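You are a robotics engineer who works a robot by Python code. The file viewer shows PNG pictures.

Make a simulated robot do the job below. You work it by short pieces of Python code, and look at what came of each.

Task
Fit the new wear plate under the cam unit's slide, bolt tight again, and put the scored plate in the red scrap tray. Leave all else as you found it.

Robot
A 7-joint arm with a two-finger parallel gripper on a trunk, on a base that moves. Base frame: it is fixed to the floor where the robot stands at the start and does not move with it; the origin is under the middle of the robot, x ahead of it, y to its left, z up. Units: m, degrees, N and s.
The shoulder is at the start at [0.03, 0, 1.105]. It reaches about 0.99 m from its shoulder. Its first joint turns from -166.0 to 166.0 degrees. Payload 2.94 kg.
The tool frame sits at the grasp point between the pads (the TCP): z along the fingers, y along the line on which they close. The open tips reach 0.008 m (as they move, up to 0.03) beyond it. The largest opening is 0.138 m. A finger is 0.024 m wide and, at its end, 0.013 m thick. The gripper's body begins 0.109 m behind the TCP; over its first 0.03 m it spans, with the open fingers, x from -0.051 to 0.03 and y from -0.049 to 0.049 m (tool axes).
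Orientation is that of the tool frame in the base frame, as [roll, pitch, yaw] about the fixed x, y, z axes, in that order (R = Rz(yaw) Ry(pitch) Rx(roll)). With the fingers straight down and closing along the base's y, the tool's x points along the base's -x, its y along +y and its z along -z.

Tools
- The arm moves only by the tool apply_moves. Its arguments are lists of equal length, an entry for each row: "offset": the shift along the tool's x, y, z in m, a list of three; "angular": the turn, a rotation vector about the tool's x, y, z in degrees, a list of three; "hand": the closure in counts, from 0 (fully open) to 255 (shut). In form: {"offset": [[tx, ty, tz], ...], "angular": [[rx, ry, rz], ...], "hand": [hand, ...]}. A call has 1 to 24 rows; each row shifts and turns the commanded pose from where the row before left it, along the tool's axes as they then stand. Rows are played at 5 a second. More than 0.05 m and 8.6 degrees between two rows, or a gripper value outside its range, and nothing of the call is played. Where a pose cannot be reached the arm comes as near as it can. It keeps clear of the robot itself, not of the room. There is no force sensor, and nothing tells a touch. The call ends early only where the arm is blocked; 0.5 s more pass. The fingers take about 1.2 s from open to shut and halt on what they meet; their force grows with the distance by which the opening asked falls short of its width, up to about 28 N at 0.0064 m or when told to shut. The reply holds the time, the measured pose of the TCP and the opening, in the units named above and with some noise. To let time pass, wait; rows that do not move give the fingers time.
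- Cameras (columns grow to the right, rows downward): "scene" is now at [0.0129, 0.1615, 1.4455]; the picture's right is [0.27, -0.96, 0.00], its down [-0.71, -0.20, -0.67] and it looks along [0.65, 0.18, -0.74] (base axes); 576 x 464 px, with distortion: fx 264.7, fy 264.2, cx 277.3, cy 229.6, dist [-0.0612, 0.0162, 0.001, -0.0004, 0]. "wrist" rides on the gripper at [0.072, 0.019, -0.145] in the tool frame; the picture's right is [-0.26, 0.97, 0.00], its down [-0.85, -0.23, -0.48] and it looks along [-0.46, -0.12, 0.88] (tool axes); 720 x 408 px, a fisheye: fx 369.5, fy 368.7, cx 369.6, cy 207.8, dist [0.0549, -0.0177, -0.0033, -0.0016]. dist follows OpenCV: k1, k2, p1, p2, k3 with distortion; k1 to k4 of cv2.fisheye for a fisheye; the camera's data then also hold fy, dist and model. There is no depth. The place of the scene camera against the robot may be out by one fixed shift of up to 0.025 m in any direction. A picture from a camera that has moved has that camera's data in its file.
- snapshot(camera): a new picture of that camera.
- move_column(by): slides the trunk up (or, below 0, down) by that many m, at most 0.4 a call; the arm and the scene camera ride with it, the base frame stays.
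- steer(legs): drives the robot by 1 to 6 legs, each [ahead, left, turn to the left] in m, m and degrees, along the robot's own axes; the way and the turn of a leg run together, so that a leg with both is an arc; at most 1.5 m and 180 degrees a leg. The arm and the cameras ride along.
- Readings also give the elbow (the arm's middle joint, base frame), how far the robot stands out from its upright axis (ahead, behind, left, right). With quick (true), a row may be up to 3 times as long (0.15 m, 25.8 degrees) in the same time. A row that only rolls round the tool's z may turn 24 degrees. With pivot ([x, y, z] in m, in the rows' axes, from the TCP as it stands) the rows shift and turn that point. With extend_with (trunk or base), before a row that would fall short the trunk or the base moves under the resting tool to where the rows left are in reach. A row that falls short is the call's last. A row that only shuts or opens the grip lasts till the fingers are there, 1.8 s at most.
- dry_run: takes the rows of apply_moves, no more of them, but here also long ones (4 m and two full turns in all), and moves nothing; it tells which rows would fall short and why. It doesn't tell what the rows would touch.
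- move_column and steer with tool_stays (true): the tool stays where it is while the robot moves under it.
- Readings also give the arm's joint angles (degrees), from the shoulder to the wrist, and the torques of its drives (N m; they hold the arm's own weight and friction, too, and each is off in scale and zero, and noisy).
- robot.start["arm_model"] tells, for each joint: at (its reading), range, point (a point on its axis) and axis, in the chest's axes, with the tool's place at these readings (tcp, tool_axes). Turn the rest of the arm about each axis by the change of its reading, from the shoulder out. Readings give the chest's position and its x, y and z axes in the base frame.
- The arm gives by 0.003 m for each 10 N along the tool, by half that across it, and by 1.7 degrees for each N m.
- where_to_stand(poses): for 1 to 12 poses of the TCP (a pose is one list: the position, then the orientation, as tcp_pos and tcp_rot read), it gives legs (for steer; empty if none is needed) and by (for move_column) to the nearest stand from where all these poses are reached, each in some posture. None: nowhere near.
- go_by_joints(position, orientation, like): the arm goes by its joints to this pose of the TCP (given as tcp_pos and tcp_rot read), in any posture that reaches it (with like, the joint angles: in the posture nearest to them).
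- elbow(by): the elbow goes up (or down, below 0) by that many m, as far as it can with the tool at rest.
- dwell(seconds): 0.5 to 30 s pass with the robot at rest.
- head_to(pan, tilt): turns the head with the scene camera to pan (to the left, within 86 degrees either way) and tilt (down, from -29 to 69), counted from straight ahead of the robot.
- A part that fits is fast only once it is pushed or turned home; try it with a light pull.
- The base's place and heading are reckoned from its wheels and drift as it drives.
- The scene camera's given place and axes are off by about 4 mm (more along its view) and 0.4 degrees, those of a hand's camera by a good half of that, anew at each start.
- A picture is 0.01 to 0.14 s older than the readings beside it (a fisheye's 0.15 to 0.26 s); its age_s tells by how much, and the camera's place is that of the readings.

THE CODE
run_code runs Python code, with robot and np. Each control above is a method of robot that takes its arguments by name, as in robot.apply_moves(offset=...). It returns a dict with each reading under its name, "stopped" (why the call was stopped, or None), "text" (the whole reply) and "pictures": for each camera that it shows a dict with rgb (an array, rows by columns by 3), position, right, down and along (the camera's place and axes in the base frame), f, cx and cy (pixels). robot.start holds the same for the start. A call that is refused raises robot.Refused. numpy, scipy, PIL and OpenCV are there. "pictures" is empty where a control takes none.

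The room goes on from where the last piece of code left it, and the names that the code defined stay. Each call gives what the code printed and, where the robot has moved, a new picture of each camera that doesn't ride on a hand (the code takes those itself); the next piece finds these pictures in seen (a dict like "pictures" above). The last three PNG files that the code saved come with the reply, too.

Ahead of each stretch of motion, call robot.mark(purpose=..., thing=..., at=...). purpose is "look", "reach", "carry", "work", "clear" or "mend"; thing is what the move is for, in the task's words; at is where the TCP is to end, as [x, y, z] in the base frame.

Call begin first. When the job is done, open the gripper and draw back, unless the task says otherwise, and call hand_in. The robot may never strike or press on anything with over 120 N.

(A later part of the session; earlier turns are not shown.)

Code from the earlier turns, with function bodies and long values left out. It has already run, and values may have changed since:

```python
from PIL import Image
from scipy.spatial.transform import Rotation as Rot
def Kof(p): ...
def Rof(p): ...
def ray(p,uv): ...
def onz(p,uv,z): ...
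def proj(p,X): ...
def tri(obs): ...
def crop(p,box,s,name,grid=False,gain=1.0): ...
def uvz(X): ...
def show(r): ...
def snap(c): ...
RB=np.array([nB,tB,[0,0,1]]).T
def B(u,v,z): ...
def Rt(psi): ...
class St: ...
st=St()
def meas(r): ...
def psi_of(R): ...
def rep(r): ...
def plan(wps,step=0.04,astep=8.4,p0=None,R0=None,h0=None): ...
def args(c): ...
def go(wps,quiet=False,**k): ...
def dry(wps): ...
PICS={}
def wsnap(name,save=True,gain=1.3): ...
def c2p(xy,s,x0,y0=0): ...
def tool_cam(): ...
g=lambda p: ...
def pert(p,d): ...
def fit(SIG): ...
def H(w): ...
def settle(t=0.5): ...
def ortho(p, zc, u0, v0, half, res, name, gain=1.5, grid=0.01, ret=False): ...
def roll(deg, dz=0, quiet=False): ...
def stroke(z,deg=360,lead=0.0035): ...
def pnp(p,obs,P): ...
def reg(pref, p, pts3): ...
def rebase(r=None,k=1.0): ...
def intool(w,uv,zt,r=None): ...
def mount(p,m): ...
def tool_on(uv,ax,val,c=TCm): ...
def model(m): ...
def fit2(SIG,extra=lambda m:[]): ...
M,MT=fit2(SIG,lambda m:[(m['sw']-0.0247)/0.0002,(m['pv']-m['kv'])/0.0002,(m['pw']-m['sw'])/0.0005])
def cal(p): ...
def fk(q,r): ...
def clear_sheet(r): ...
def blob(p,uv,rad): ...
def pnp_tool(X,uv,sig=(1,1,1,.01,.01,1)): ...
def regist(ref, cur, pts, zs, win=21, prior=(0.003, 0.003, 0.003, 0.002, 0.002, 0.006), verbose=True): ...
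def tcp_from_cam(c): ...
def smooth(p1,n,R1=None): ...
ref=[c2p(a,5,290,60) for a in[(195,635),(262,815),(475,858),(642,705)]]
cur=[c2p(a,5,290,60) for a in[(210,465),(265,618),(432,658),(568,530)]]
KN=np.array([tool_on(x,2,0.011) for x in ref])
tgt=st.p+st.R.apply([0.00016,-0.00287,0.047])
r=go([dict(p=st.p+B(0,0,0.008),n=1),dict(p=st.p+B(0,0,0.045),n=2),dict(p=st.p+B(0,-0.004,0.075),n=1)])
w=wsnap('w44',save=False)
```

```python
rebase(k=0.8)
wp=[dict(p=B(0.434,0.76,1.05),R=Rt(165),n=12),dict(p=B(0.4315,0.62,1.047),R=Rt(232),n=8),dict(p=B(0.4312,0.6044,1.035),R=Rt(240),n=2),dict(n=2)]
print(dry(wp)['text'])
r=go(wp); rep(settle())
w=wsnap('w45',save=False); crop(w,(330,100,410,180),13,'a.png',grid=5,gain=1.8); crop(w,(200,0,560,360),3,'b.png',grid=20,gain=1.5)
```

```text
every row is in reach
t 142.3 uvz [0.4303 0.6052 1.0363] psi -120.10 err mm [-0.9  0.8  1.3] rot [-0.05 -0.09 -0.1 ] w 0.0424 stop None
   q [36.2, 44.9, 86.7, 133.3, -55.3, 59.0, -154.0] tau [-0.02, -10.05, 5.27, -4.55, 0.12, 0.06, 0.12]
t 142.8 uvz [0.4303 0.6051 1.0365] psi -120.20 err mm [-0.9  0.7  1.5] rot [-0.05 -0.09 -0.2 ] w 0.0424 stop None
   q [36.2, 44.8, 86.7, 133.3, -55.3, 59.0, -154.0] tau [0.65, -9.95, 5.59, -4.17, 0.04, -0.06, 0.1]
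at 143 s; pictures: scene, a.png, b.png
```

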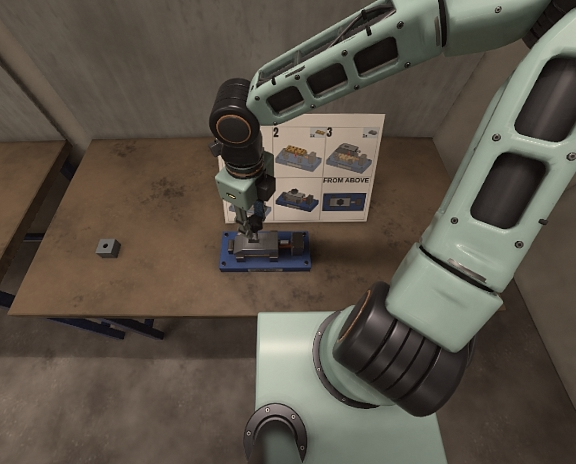

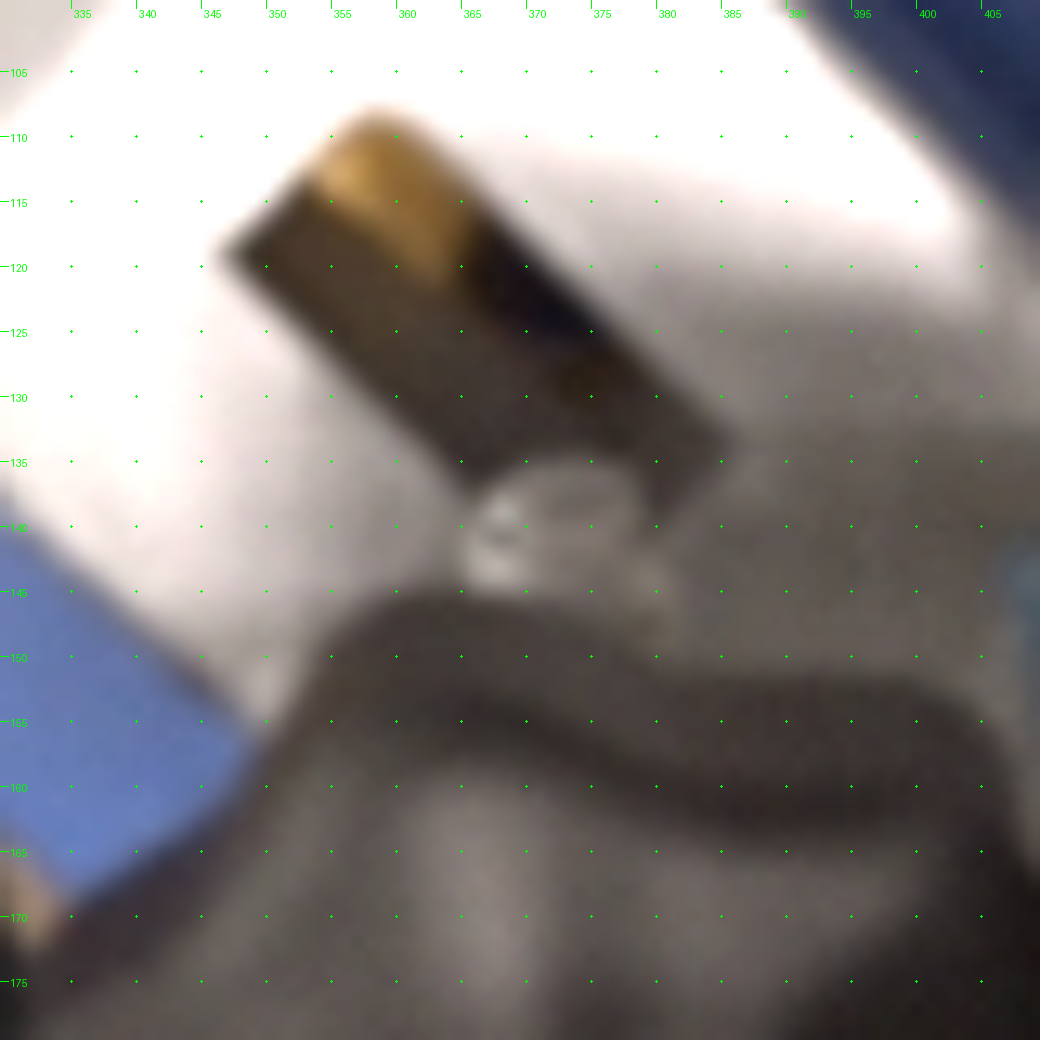

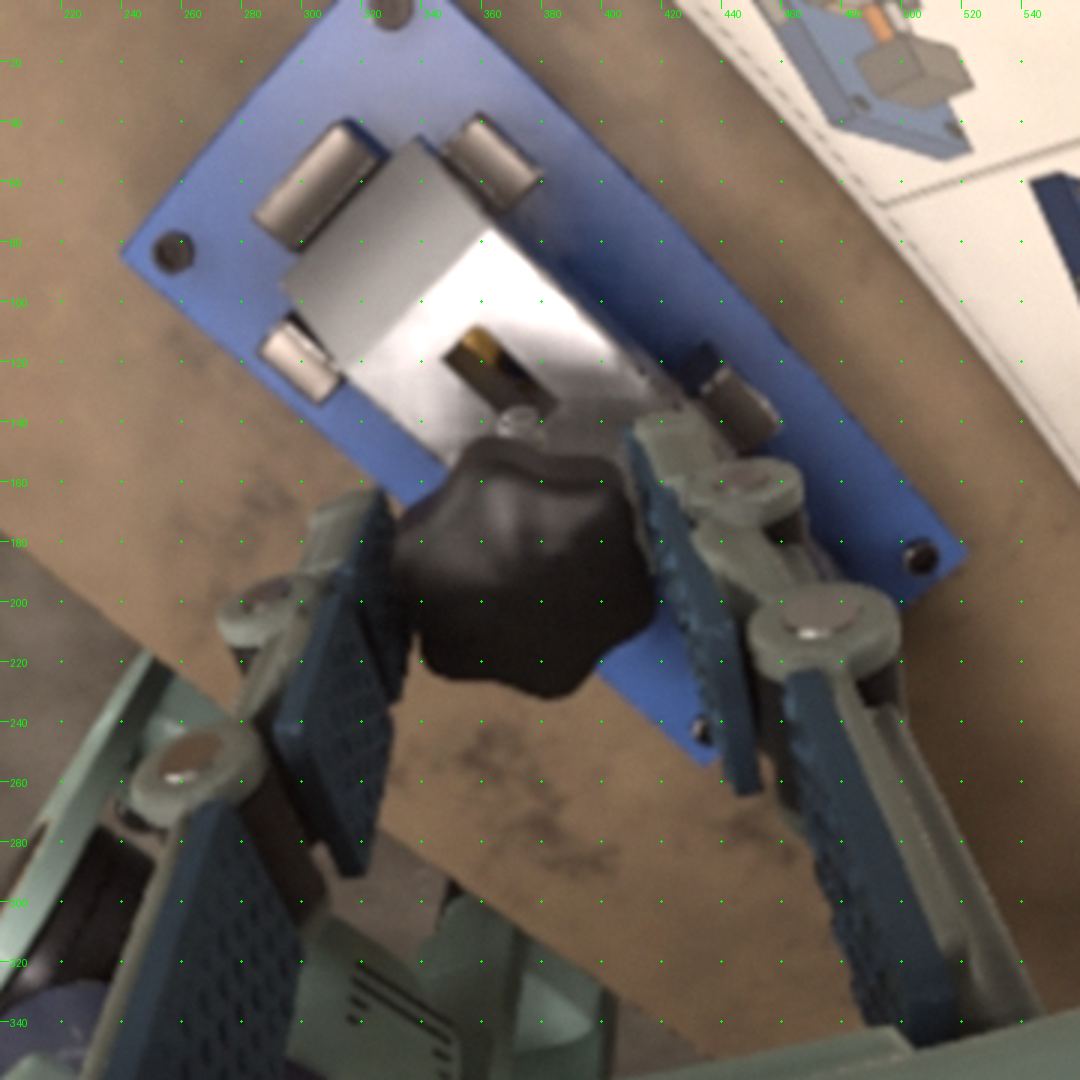

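```python
c0=mount(PICS['w45'],MT)
R12=[c2p(a,3,200) for a in[(140,239),(190,235),(935,518),(888,521),(268,204),(527,166),(325,373),(750,385)]]
q=regist(PICS['w12f'],c0,R12,[.887,.887,.887,.887,.915,.915,.915,.915],prior=(.002,.002,.001,.002,.002,.006))
pt,Rtq=tcp_from_cam(q); print('tcp by sight',uvz(pt),psi_of(Rtq),np.degrees(RB.T@(Rtq*Rt(-120).inv()).as_rotvec()))
for zt in (0.086,0.089,0.092):
    t=tool_on((373.0,142.2),2,zt); print(zt,t,uvz(pt+Rtq.apply(t)))
print('slot',uvz(onz(q,[c2p(a,13,330,100) for a in[(215,257),(377,100),(742,440)]],M['zs'])))
print('knob in tool',(tool_on(c2p((195,640),5,290,60),2,0.005)+tool_on(c2p((643,712),5,290,60),2,0.005))/2)
```

```text
0 [0.3763 0.7029 0.887 ] seen off mm -0.3 -1.3 score 0.98
1 [0.3873 0.692  0.887 ] seen off mm -0.7 -1.1 score 0.98
2 [0.4861 0.4642 0.887 ] seen off mm -0.3 -1.5 score 0.99
3 [0.4737 0.4748 0.887 ] seen off mm -0.5 -1.7 score 0.92
4 [0.4162 0.6785 0.915 ] seen off mm -0.3 -1.1 score 0.96
5 [0.4695 0.6364 0.915 ] seen off mm -0.1 -1.1 score 0.95
6 [0.3917 0.6367 0.915 ] seen off mm -0.5 -1.3 score 0.97
7 [0.4713 0.5515 0.915 ] seen off mm -0.7 -2.3 score 0.91
res [0.3 0.3 0.2 0.1 0.2 0.4 0.  1. ]
tcp by sight [[0.4311 0.6051 1.0361]] -120.13156362485404 [-0.0768 -0.15   -0.1316]
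0.086 [-0.0014 -0.0011  0.086 ] [[0.4297 0.6044 0.9501]]
0.089 [-0.0024 -0.0013  0.089 ] [[0.429  0.6036 0.9471]]
0.092 [-0.0033 -0.0016  0.092 ] [[0.4283 0.6029 0.9441]]
slot [[0.4248 0.625  0.931 ]
 [0.437  0.6248 0.931 ]
 [0.4373 0.5977 0.931 ]]
knob in tool [ 0.0004 -0.0008  0.005 ]
at 143 s; pictures: none, as the robot has not moved
```

```python
p0=st.p+B(0.0014,0.0003,0)
r=go([dict(p=p0+B(0,0,-0.008),n=1),dict(p=p0+B(0,0,-0.026),n=4),dict(n=2)])
w=wsnap('w46',save=False); crop(w,(330,100,410,180),13,'a.png',grid=5,gain=1.8)
q=regist(PICS['w12f'],mount(w,MT),R12[:7],[.887,.887,.887,.887,.915,.915,.915],prior=(.002,.002,.001,.002,.002,.006),verbose=False)
pt,Rtq=tcp_from_cam(q); print('tcp by sight',uvz(pt),psi_of(Rtq),np.degrees(RB.T@(Rtq*Rt(-120).inv()).as_rotvec()))
```

```text
t 144.3 uvz [0.4325 0.6044 1.0114] psi -120.20 err mm [-0.1 -0.3  2.4] rot [-0.05 -0.09 -0.2 ] w 0.0424 stop None
   q [33.4, 46.8, 82.0, 134.2, -59.8, 56.7, -151.4] tau [0.72, -10.79, 5.95, -3.86, 0.03, 0.0, 0.14]
tcp by sight [[0.4328 0.6042 1.0108]] -120.21584017197812 [-0.1562 -0.0548 -0.216 ]
at 144 s; pictures: scene, a.png
```

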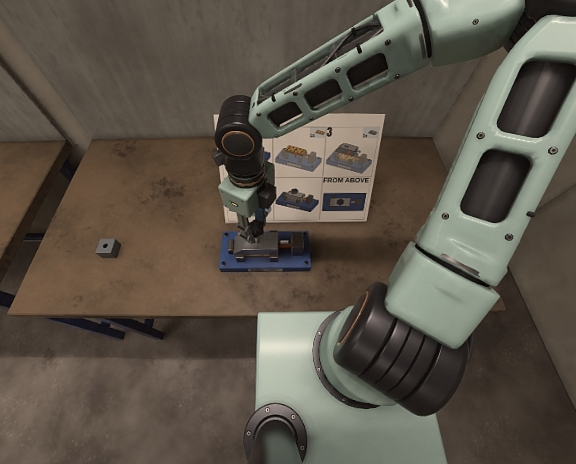

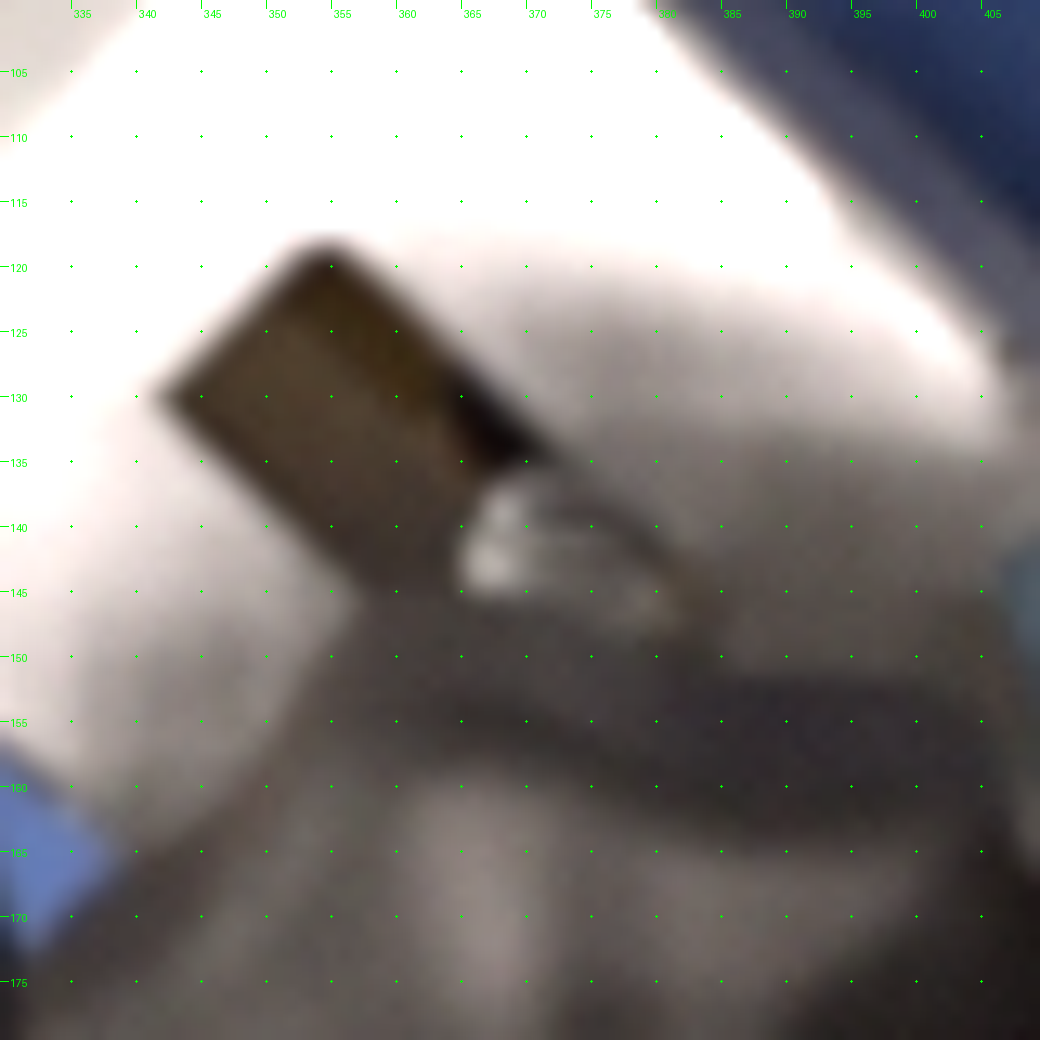

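```python
rebase(k=0.8)
r=go([dict(p=B(0.4320,0.6047,0.99),R=Rt(-120),n=3),dict(p=B(0.4318,0.6047,0.978),n=3)])
if meas(r)[0][2]-st.p[2]<0.003:
    r=go([dict(p=B(0.4318,0.6047,0.9725),n=2),dict(n=2)])
w=wsnap('w47',save=False); crop(w,(200,0,560,360),3,'a.png',grid=20,gain=1.5)
R3=[c2p(a,3.6,200) for a in[(22,343),(101,343),(1245,810),(853,1087),(210,297),(667,253),(217,503),(350,155)]]
Z3=[.887,.887,.887,.887,.915,.915,.915,.915]
def sight(w):
    q=regist(PICS['w3f'],mount(w,MT),R3,Z3,prior=(.002,.002,.002,.002,.002,.006),verbose=False)
    pt,Rtq=tcp_from_cam(q); print('tcp by sight',uvz(pt),psi_of(Rtq)); return q
q47=sight(w)
for c in('w6','w8','w9'): sight(PICS[c])
```

```text
t 146.0 uvz [0.4315 0.6045 0.9774] psi -120.20 err mm [-0.3 -0.2 -0.6] rot [-0.05 -0.09 -0.2 ] w 0.0424 stop None
   q [29.1, 48.6, 75.4, 135.1, -65.4, 53.1, -147.6] tau [0.7, -11.72, 5.42, -3.04, -0.03, -0.01, 0.04]
t 146.9 uvz [0.432  0.6053 0.9741] psi -120.20 err mm [0.2 0.6 1.6] rot [ 0.   0.  -0.2] w 0.0424 stop None
   q [28.7, 48.9, 74.6, 135.1, -66.1, 52.7, -147.4] tau [-0.38, -9.2, 4.13, -1.83, 0.41, -0.01, 0.07]
tcp by sight [[0.4325 0.6047 0.9744]] -120.31345125626616
tcp by sight [[0.4314 0.6034 0.9704]] -119.98164515254328
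tcp by sight [[0.4316 0.6037 0.9715]] -120.04282491742329
tcp by sight [[0.4317 0.6038 0.9726]] -120.0334280898765
at 147 s; pictures: scene, a.png
```

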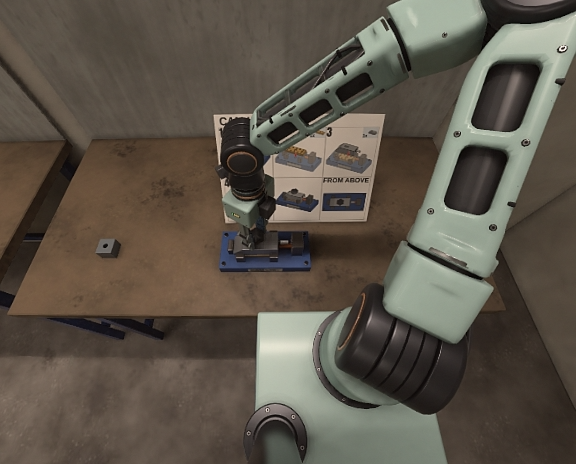

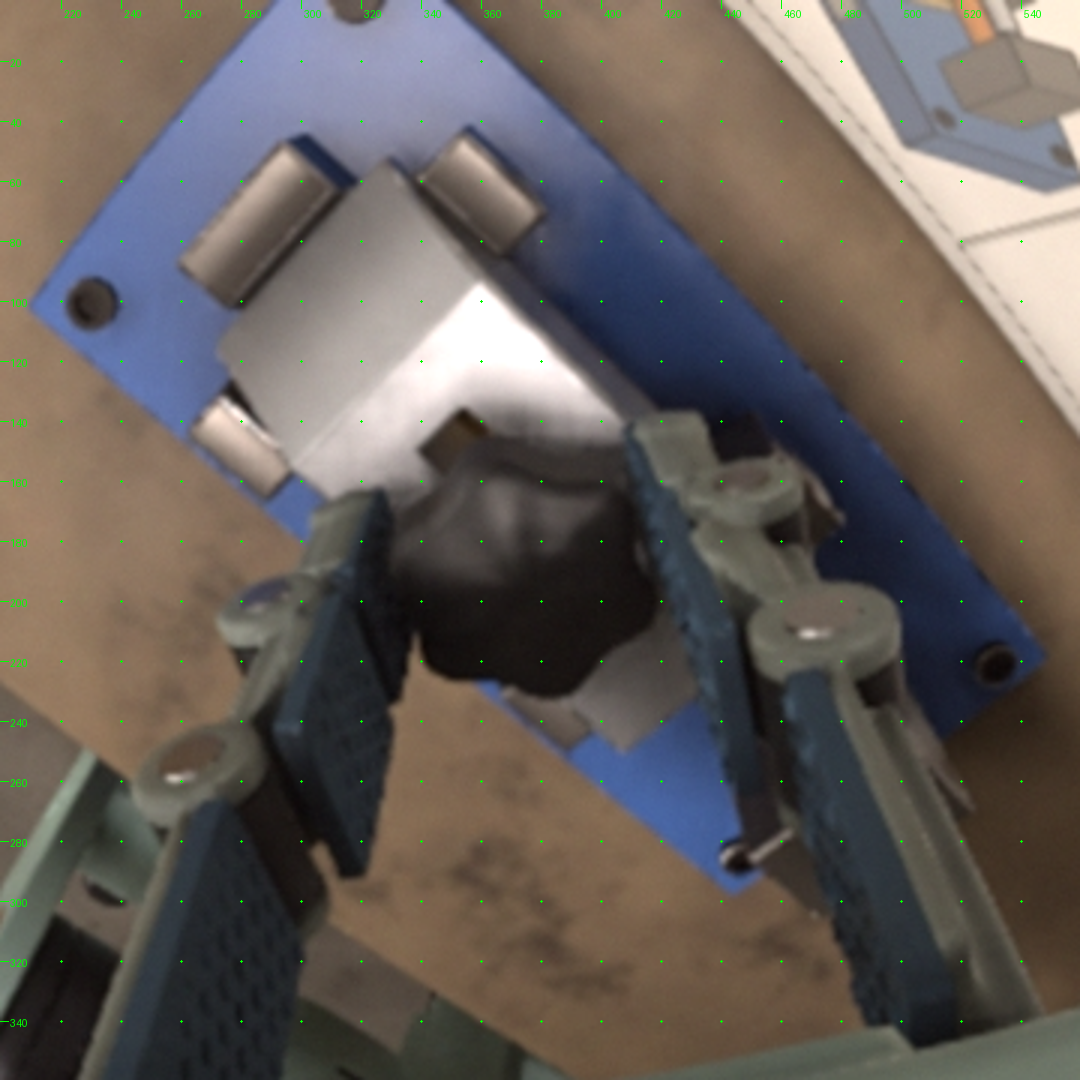

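```python
robot.mark(purpose='work',thing='bolt of the cam unit (screw in)',at=B(0.4313,0.6037,0.968).tolist())
r=go([dict(roll=48,p=B(0.4313,0.604,0.9722),n=4),dict(roll=312,p=B(0.4313,0.6037,0.971),n=13),dict(n=2)],quick=True)
w=wsnap('w48',save=False); crop(w,(200,0,560,360),3,'a.png',grid=20,gain=1.5); q=sight(w)
```

```text
t 151.0 uvz [0.4315 0.6058 0.9724] psi -119.90 err mm [0.2 2.1 1.4] rot [ 0.17 -0.1   0.1 ] w 0.0424 stop None
   q [-38.9, 19.5, -6.0, 135.1, 4.8, 25.5, 148.8] tau [-0.82, -10.08, -0.1, -2.86, 0.14, 0.2, 0.14]
tcp by sight [[0.4325 0.6047 0.9729]] -119.75001836333742
at 151 s; pictures: scene, a.png
```

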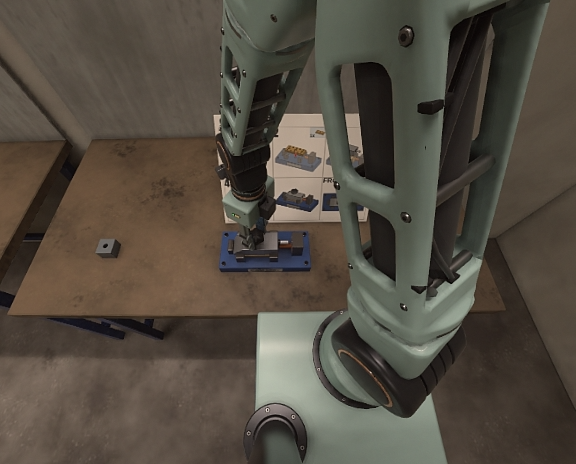

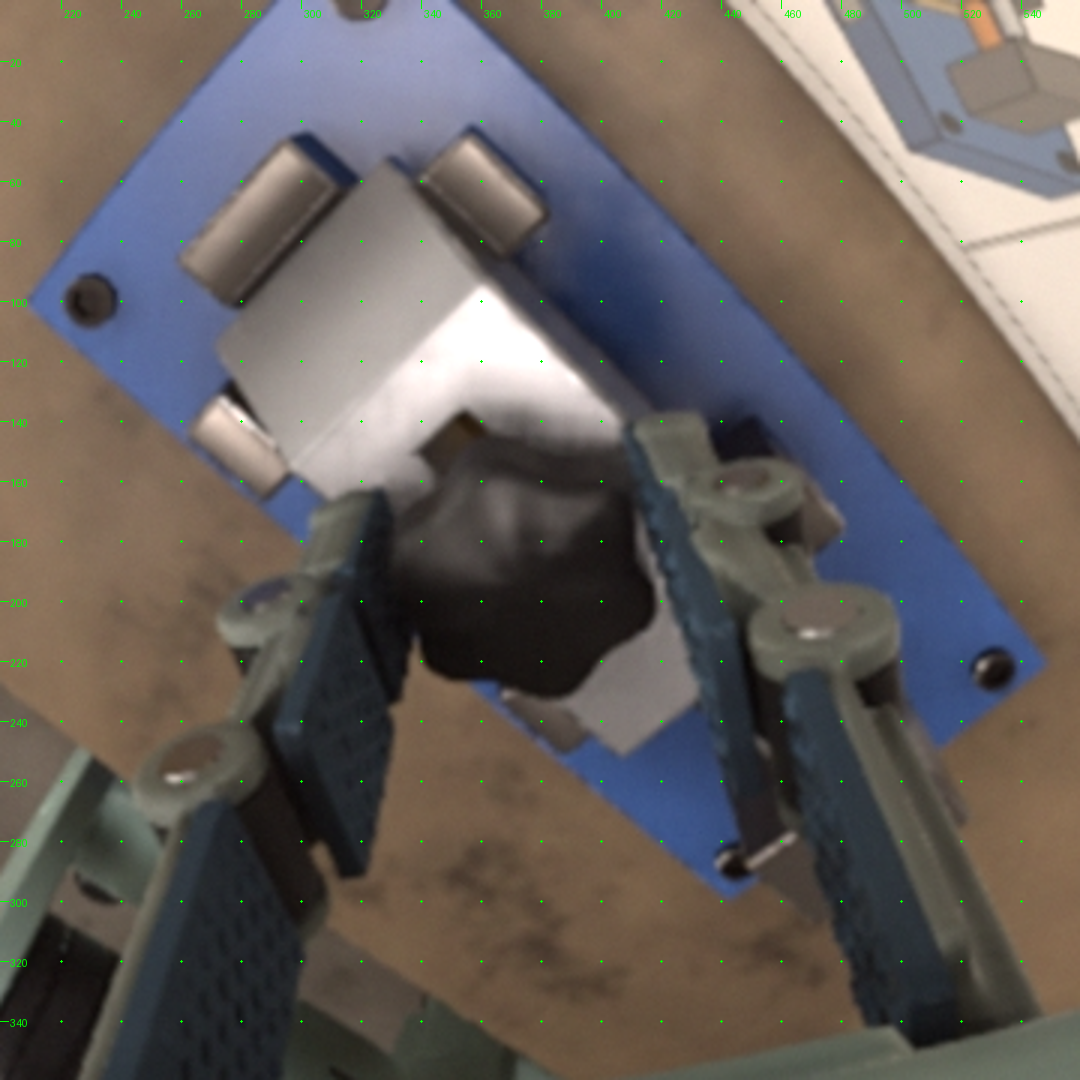

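```python
KU,KV=0.4313,0.6035
def rewind(z,deg=360):
    go([dict(p=B(KU,KV,z),h=H(0.058),n=1),dict(n=1),dict(roll=-deg,astep=24)],quiet=True)
    return go([dict(h=255,n=1)])
def screw(deg,dz,n=None):
    return go([dict(roll=deg,p=st.p+np.array([0,0,dz]),n=n or int(np.ceil(deg/24)))],quick=True)
for z in (0.973,0.9715):
    r=rewind(z); r=screw(360,-0.002)
rep(settle())
w=wsnap('w49',save=False); crop(w,(200,0,560,360),3,'a.png',grid=20,gain=1.5); q=sight(w)
```

```text
t 155.9 uvz [0.4308 0.605  0.9712] psi -119.90 err mm [-0.5  1.5 -1.8] rot [-0.14 -0.04  0.1 ] w 0.0424 stop None
   q [28.2, 48.7, 73.9, 135.2, -66.4, 52.2, -147.4] tau [0.49, -10.59, 5.46, -1.24, 0.53, -0.24, 0.06]
t 159.4 uvz [0.432  0.6055 0.9699] psi -120.30 err mm [ 0.7  2.  -1.1] rot [-0.01 -0.22 -0.3 ] w 0.0424 stop None
   q [-37.5, 19.8, -4.4, 135.3, 3.3, 24.9, 150.6] tau [-0.3, -12.66, 0.46, -3.15, 0.3, 0.5, 0.1]
t 164.5 uvz [0.4318 0.6046 0.9702] psi -119.80 err mm [ 0.5  1.1 -1.3] rot [-0.14 -0.04  0.2 ] w 0.0426 stop None
   q [28.3, 49.2, 74.1, 135.2, -66.8, 52.5, -147.1] tau [-0.21, -10.56, 5.86, -1.98, 0.6, 0.01, -0.01]
t 168.0 uvz [0.4306 0.6052 0.9707] psi -120.00 err mm [-0.7  1.7  1.2] rot [ 0.09 -0.05  0.  ] w 0.0426 stop None
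   q [-36.6, 19.7, -3.5, 135.4, 2.9, 24.7, 150.6] tau [-0.1, -11.5, -0.77, -2.47, -0.1, 0.62, 0.09]
t 168.5 uvz [0.4306 0.6052 0.9707] psi -120.00 err mm [-0.7  1.7  1.2] rot [ 0.09 -0.05  0.  ] w 0.0426 stop None
   q [-36.5, 19.7, -3.5, 135.4, 3.0, 24.7, 150.6] tau [-0.23, -11.16, -0.33, -2.2, -0.13, 0.77, 0.12]
tcp by sight [[0.4322 0.6042 0.9698]] -120.18392468577163
at 168 s; pictures: scene, a.png
```

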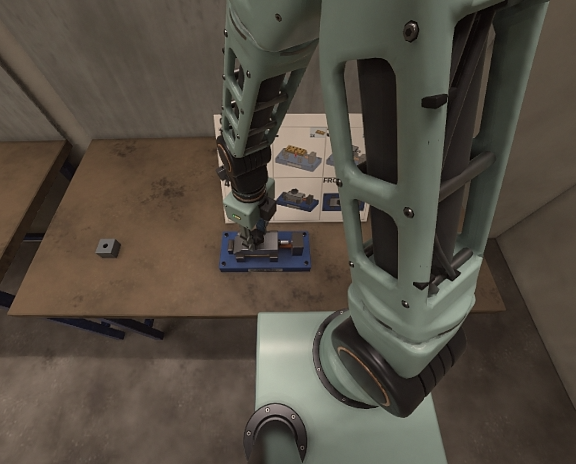

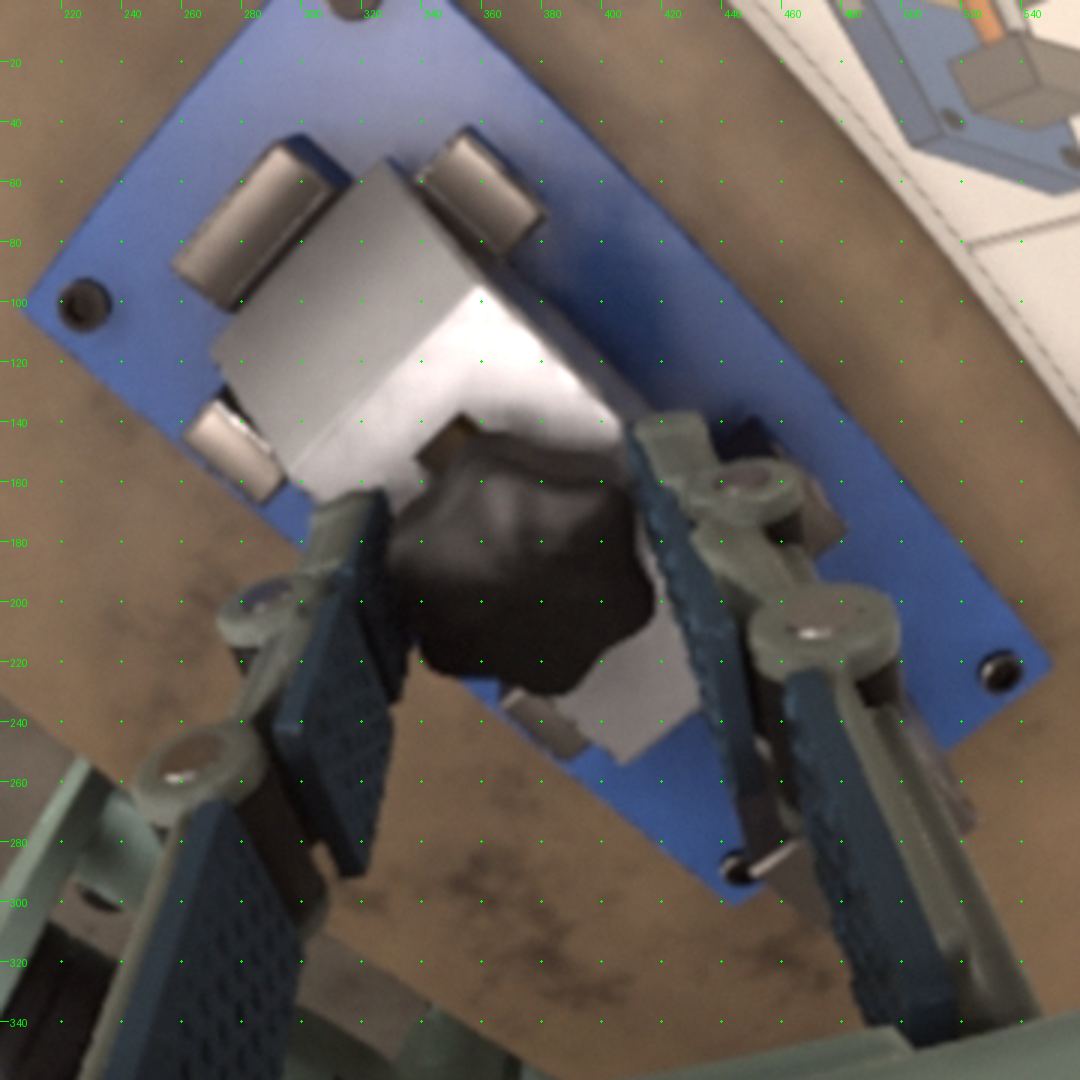

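```python
r=rewind(0.970); r=screw(312,-0.0017)
if abs(r['joint torques'][6])<0.3:
    r=screw(48,-0.0003,n=4)
rep(settle())
w=wsnap('w50',save=False); crop(w,(200,0,560,360),3,'a.png',grid=20,gain=1.5); q=sight(w)
```

```text
t 173.6 uvz [0.4321 0.6049 0.97  ] psi -119.80 err mm [0.8 1.4 0. ] rot [ 0.09 -0.05  0.2 ] w 0.0424 stop None
   q [28.3, 49.2, 73.8, 135.3, -67.0, 52.2, -147.2] tau [0.2, -11.0, 5.54, -1.54, 0.54, -0.09, 0.11]
t 176.9 uvz [0.4307 0.6049 0.9686] psi -71.90 err mm [-0.6  1.4  0.3] rot [ 0.  -0.   0.1] w 0.0424 stop None
   q [-26.8, 20.2, 7.3, 135.4, -6.0, 24.7, 111.1] tau [0.81, -12.38, 0.24, -4.21, 0.05, -0.48, -0.01]
t 178.0 uvz [0.4312 0.6042 0.9672] psi -120.10 err mm [-0.1  0.7 -0.8] rot [ 0.14  0.04 -0.1 ] w 0.0424 stop None
   q [-38.4, 20.2, -5.5, 135.3, 4.6, 24.6, 149.2] tau [-0.58, -12.12, -0.07, -3.06, 0.36, 0.39, 0.09]
t 178.5 uvz [0.4312 0.6042 0.9672] psi -120.30 err mm [-0.1  0.7 -0.8] rot [ 0.09 -0.05 -0.3 ] w 0.0424 stop None
   q [-38.4, 20.2, -5.6, 135.3, 4.7, 24.6, 149.3] tau [-0.51, -11.73, 0.2, -3.28, 0.28, 0.58, 0.07]
tcp by sight [[0.4322 0.6043 0.9682]] -120.33489341357341
at 179 s; pictures: scene, a.png
```

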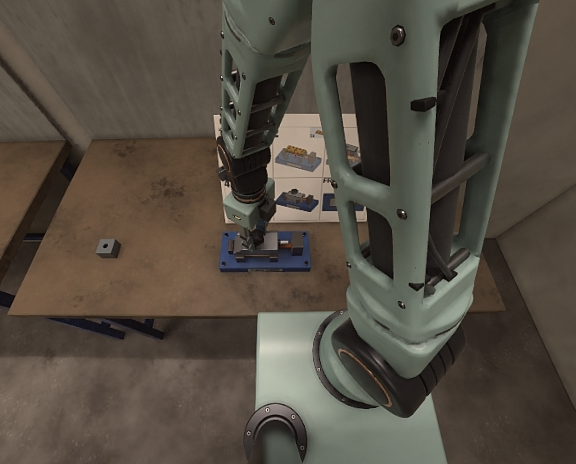

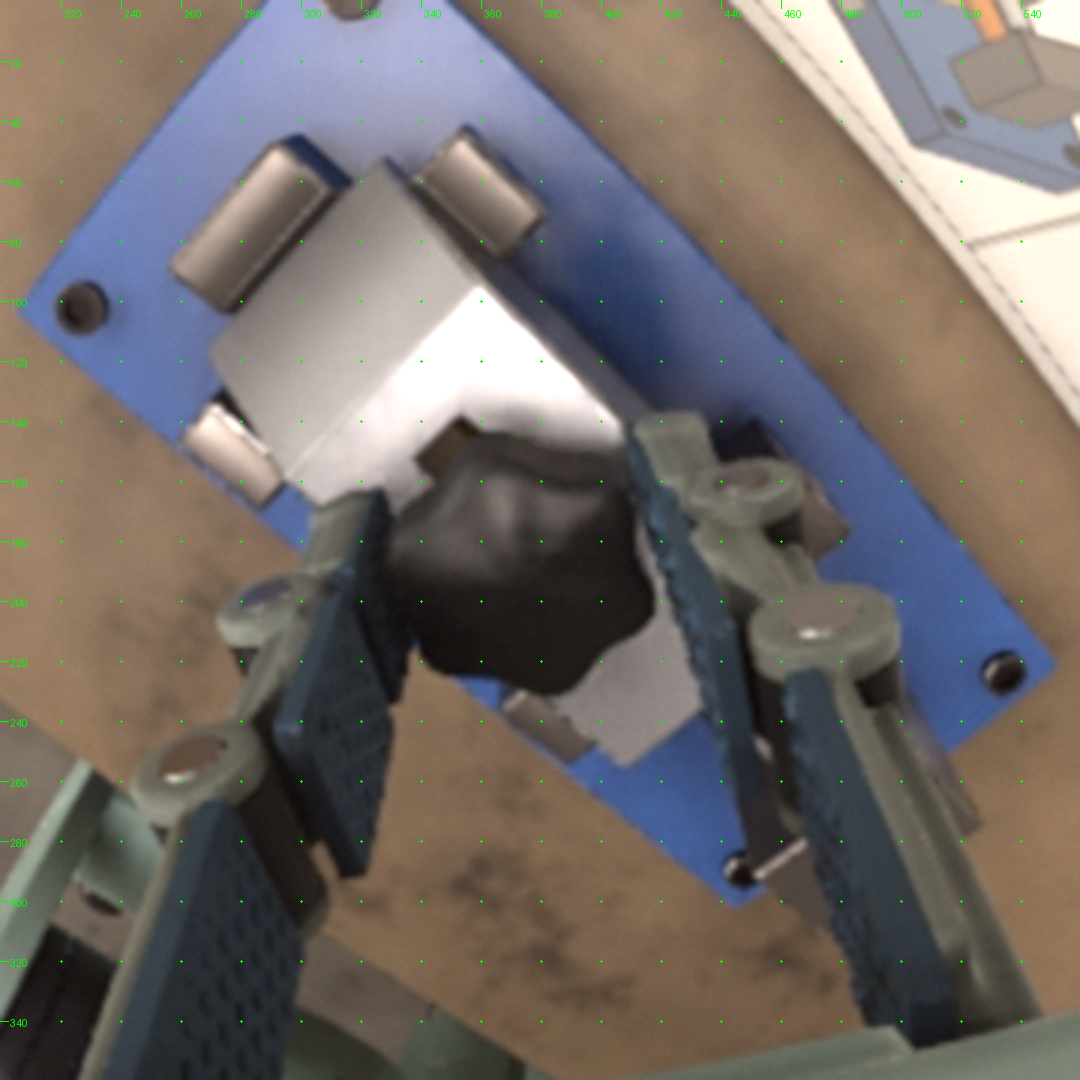

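```python
r=rewind(0.9685); tot=0
for deg,n in [(96,4),(72,3),(72,3),(60,4),(60,5)]:
    r=screw(deg,-0.0015*deg/360,n=n); tot+=deg
    print('turned',tot)
    if abs(r['joint torques'][6])>0.3: break
rep(settle())
w=wsnap('w51',save=False); crop(w,(200,0,560,360),3,'a.png',grid=20,gain=1.5)
```

```text
t 183.9 uvz [0.4327 0.604  0.9669] psi -119.70 err mm [ 1.4  0.5 -1.6] rot [-0.19 -0.12  0.3 ] w 0.0424 stop None
   q [28.0, 49.5, 73.7, 135.2, -67.5, 52.5, -146.8] tau [0.27, -9.91, 5.86, -1.48, 0.62, -0.27, 0.05]
t 185.3 uvz [0.4311 0.6033 0.9678] psi 144.40 err mm [-0.2 -0.2 -0.3] rot [0.04 0.22 0.4 ] w 0.042 stop None
   q [18.4, 34.5, 58.8, 135.4, -52.5, 37.5, -63.1] tau [0.87, -10.96, 4.17, -4.57, 0.1, -0.52, 0.29]
turned 96
t 186.5 uvz [0.4306 0.6046 0.9663] psi 73.20 err mm [-0.7  1.1 -1.5] rot [0.  0.  1.2] w 0.0414 stop None
   q [4.8, 26.6, 42.7, 135.2, -37.4, 30.1, -5.0] tau [1.97, -10.53, 1.65, -2.64, 0.72, 0.74, 0.41]
turned 168
t 187.0 uvz [0.4304 0.6045 0.9663] psi 73.00 err mm [-0.9  1.  -1.5] rot [ 0. -0.  1.] w 0.0414 stop None
   q [4.8, 26.5, 42.6, 135.3, -37.4, 29.9, -4.7] tau [0.77, -11.67, 1.32, -2.53, 0.59, 0.69, 0.74]
at 187 s; pictures: scene, a.png
```

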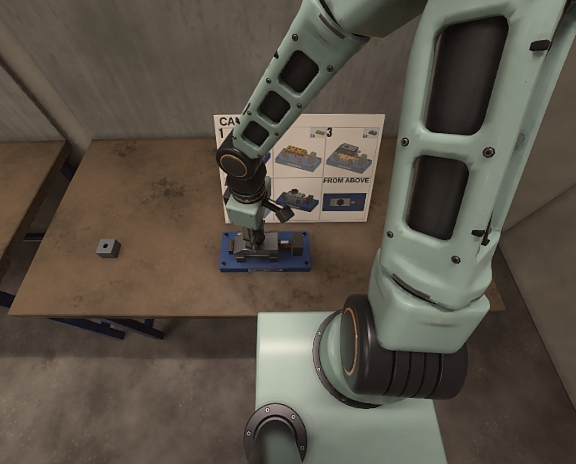

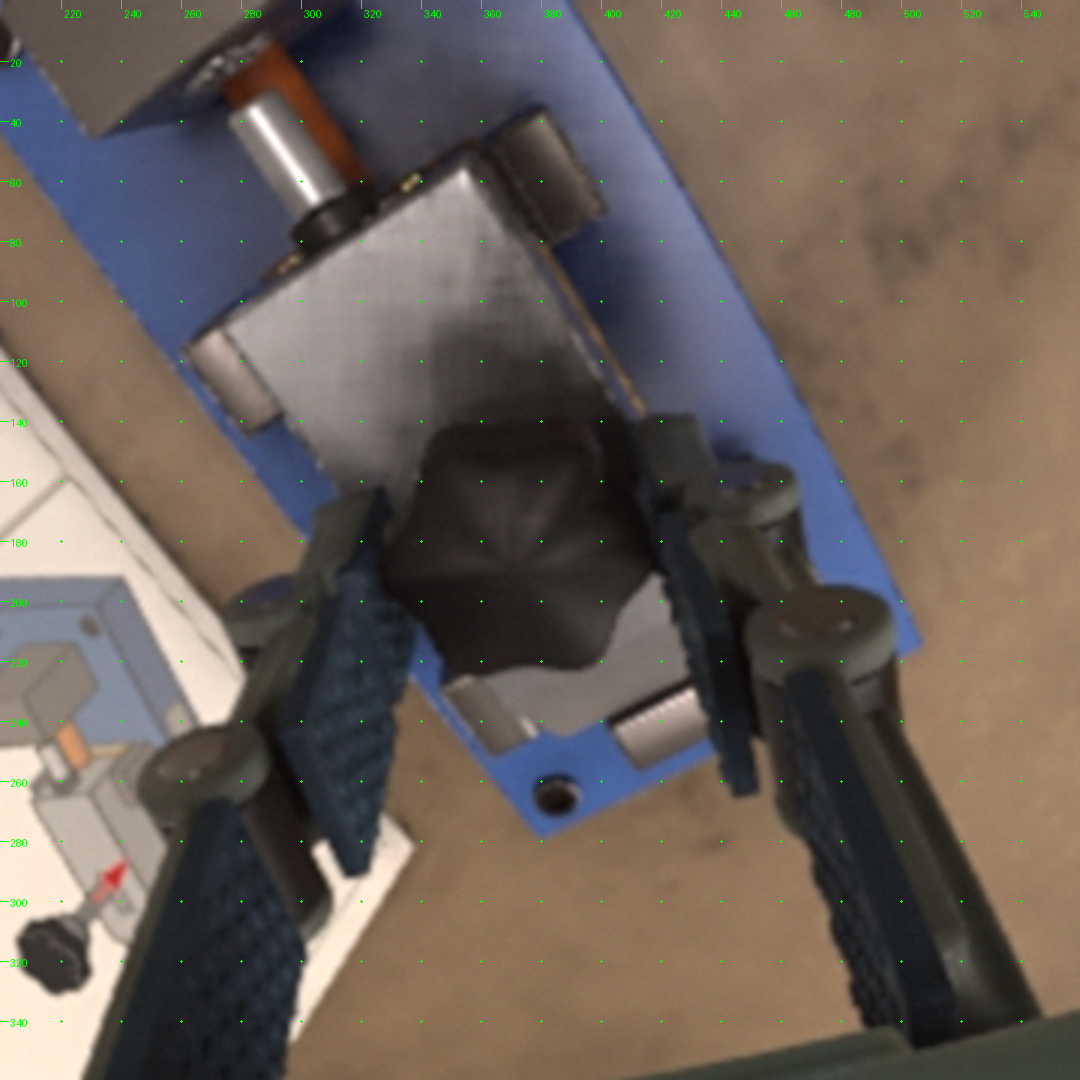

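```python
robot.mark(purpose='work',thing='bolt of the cam unit (tighten)',at=st.p.tolist())
r=go([dict(roll=30,n=6),dict(n=3)])
w=wsnap('w52',save=False)
ims=[ortho(mount(PICS[c],MT),0.9614,0.431,0.6045,0.03,0.000125,None,gain=3) for c in('w3','w51','w52')]
Image.fromarray(np.hstack(ims)).save('a.png')
```

```text
t 188.9 uvz [0.4315 0.6033 0.9673] psi 43.30 err mm [ 0.2 -0.2 -0.5] rot [-0.15 -0.14  1.3 ] w 0.0414 stop None
   q [-1.7, 24.0, 35.0, 135.4, -30.3, 27.8, 18.4] tau [1.03, -11.82, 1.74, -3.39, 1.02, 0.12, 0.58]
at 189 s; pictures: scene, a.png
```

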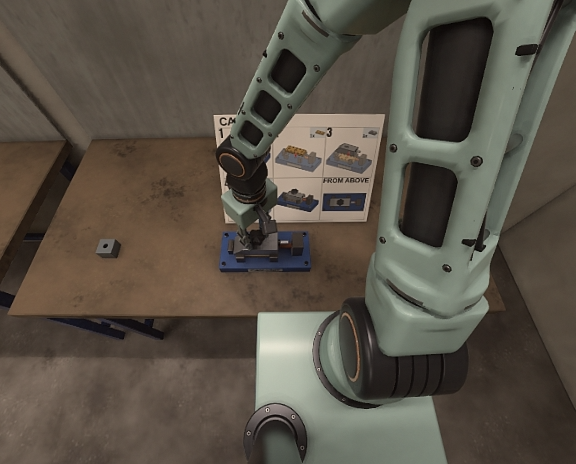

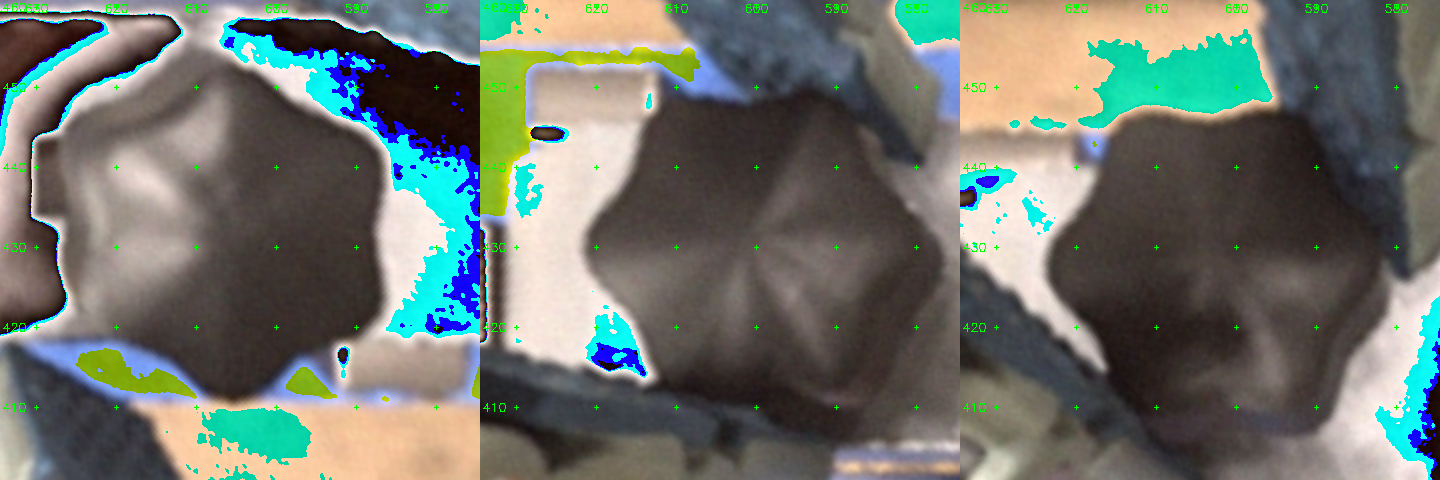

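```python
RA=[c2p(a,4.4,220) for a in[(540,1122),(581,1065),(316,355),(362,489),(858,203),(893,345),(712,1048),(884,1010),(540,983)]]
ZA=[.887,.887,.915,.915,.915,.915,.915,.915,.915]
Q={}
for c in('w5','w51','w52'):
    c0=mount(PICS[c],MT)
    if c=='w5':
        pt,Rq=tcp_from_cam(c0); Rz=Rot.from_euler('z',-2,degrees=True); c0=pert(c0,np.r_[Rz.apply(c0['position']-pt)+pt-c0['position'],Rz.as_rotvec()])
    print(c); Q[c]=regist(PICS['w17f'],c0,RA,ZA,prior=(.002,.002,.001,.002,.002,.02))
    print(uvz(tcp_from_cam(Q[c])[0]))
ims=[ortho(q,0.9614,0.431,0.6045,0.03,0.000125,None,gain=2.8) for q in(Q['w5'],Q['w51'],Q['w52'])]
im2=[ortho(q,0.9614,0.431,0.6045,0.03,0.000125,None,gain=2.2) for q in(PICS['w1f'],PICS['w2bf'],PICS['w3f'])]
Image.fromarray(np.vstack([np.hstack(ims),np.hstack(im2)])).save('a.png')
```

```text
w5
0 [0.4852 0.7026 0.887 ] seen off mm 2.9 0.1 score 0.99
1 [0.4737 0.6918 0.887 ] seen off mm 2.7 0.7 score 0.97
2 [0.4702 0.55   0.915 ] seen off mm -2.3 -0.5 score 0.97
3 [0.4701 0.5706 0.915 ] seen off mm -2.7 -3.9 score 0.62
4 [0.3916 0.5496 0.915 ] seen off mm -2.7 1.1 score 0.89
5 [0.3914 0.5703 0.915 ] seen off mm -2.5 2.3 score 0.75
6 [0.4449 0.6767 0.915 ] seen off mm 1.5 0.1 score 0.96
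7 [0.4152 0.677  0.915 ] seen off mm 1.3 0.7 score 0.93
8 [0.4692 0.6569 0.915 ] seen off mm 0.5 0.7 score 0.86
res [0.5 0.9 0.3 1.1 0.7 1.  1.2]
[[0.4301 0.6033 0.9708]]
w51
0 [0.4852 0.7026 0.887 ] seen off mm 0.5 -1.9 score 0.99
1 [0.4737 0.6918 0.887 ] seen off mm 0.9 -1.3 score 0.96
2 [0.4702 0.55   0.915 ] seen off mm -1.1 -1.3 score 0.94
3 [0.4701 0.5706 0.915 ] seen off mm -1.7 -2.1 score 0.86
4 [0.3916 0.5496 0.915 ] seen off mm -0.1 -1.5 score 0.84
5 [0.3914 0.5703 0.915 ] seen off mm -0.1 -1.5 score 0.76
6 [0.4449 0.6767 0.915 ] seen off mm 0.1 -3.1 score 0.93
7 [0.4152 0.677  0.915 ] seen off mm -3.9 3.9 score 0.32
8 [0.4692 0.6569 0.915 ] seen off mm -0.3 -2.1 score 0.92
res [0.4 1.1 0.5 1.3 1.3 0.2]
[[0.4317 0.6056 0.9674]]
w52
0 [0.4852 0.7026 0.887 ] seen off mm -3.7 0.7 score 0.38
1 [0.4737 0.6918 0.887 ] seen off mm -3.3 -3.3 score 0.4
2 [0.4702 0.55   0.915 ] seen off mm -3.9 -0.3 score 0.53
3 [0.4701 0.5706 0.915 ] seen off mm 3.9 2.5 score 0.68
4 [0.3916 0.5496 0.915 ] seen off mm -1.7 -3.3 score 0.68
5 [0.3914 0.5703 0.915 ] seen off mm 3.7 1.3 score 0.63
6 [0.4449 0.6767 0.915 ] seen off mm 0.5 0.3 score 0.49
7 [0.4152 0.677  0.915 ] seen off mm -3.1 0.3 score 0.83
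8 [0.4692 0.6569 0.915 ] seen off mm -3.9 0.1 score 0.44
Traceback (most recent call last):
  File "code55", line 17, in regist
    s=least_squares(lambda d:np.r_[f(d),d/np.array(prior)],np.zeros(6),x_scale=.001,loss='soft_l1')
  File "code55", line 17, in <lambda>
    s=least_squares(lambda d:np.r_[f(d),d/np.array(prior)],np.zeros(6),x_scale=.001,loss='soft_l1')
                                   ~^^^
  File "code55", line 16, in <lambda>
    f=lambda d:((proj(pert(cur,d),X)-out)/0.4).ravel()
                 ~~~~^^^^^^^^^^^^^^^
  File "code2", line 18, in proj
    return uv.reshape(-1,2)
           ^^^^^^^^^^
AttributeError: 'NoneType' object has no attribute 'reshape'
at 189 s; pictures: none, as the robot has not moved
```

```python
ims=[ortho(q,0.9614,0.431,0.6045,0.03,0.000125,None,gain=2.8) for q in(Q['w5'],Q['w51'])]+[ortho(sight(PICS['w50']),0.9614,0.431,0.6045,0.03,0.000125,None,gain=2.2)]
im2=[ortho(q,0.9614,0.431,0.6045,0.03,0.000125,None,gain=2.2) for q in(PICS['w1f'],PICS['w2bf'],PICS['w3f'])]
Image.fromarray(np.vstack([np.hstack(ims),np.hstack(im2)])).save('a.png')
```

```text
tcp by sight [[0.4322 0.6043 0.9682]] -120.33489341357341
at 189 s; pictures: a.png
```

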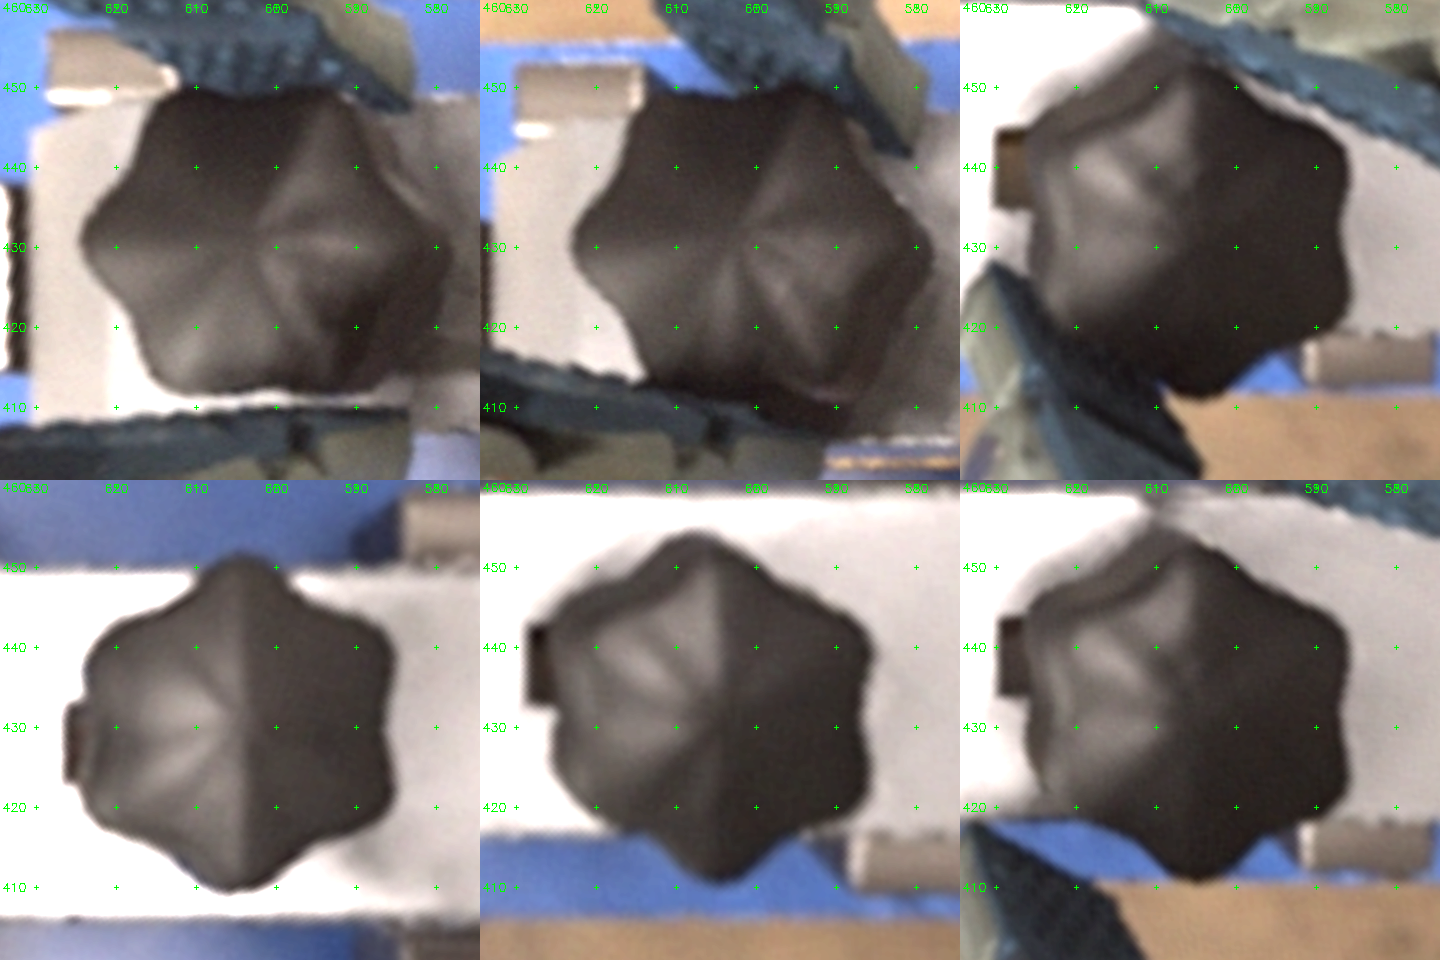

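```python
robot.mark(purpose='work',thing='bolt of the cam unit (light pull)',at=st.p.tolist())
z0=meas(st.r)[0][2]
r=go([dict(roll=-0.8,p=st.p+B(0,0,0.003),n=1),dict(n=1)])
print('rise mm',(meas(r)[0][2]-z0)*1000)
assert meas(r)[0][2]-z0<0.002
robot.mark(purpose='clear',thing='cam unit',at=B(0.44,0.56,1.09).tolist())
r=go([dict(h=H(0.07),n=1),dict(p=st.p+B(0,0,0.045),h=H(0.09),n=2),dict(p=B(0.435,0.585,1.09),R=Rt(10),h=0,n=4),dict(n=3)])
w=wsnap('w53',gain=1.4)
S9=snap('scene'); crop(S9,(80,100,430,300),4,'a.png',gain=1.3)
```

```text
t 189.4 uvz [0.4315 0.6033 0.9673] psi 43.10 err mm [ 0.2 -0.2 -3.5] rot [-0.07 -0.07  0.3 ] w 0.0414 stop None
   q [-1.7, 23.9, 35.0, 135.5, -30.2, 27.7, 18.5] tau [0.27, -12.81, 2.53, -3.97, 0.73, 0.48, 0.4]
rise mm 0.0
t 192.0 uvz [0.435  0.5852 1.0905] psi 9.90 err mm [0.  0.2 0.5] rot [ 0.21 -0.06 -0.1 ] w 0.1377 stop None
   q [12.7, 2.5, 43.8, 131.3, -2.3, 46.7, 22.7] tau [0.27, -6.16, 0.38, -6.44, -0.03, 0.06, 0.03]
at 192 s; pictures: scene, w53.png, a.png
```

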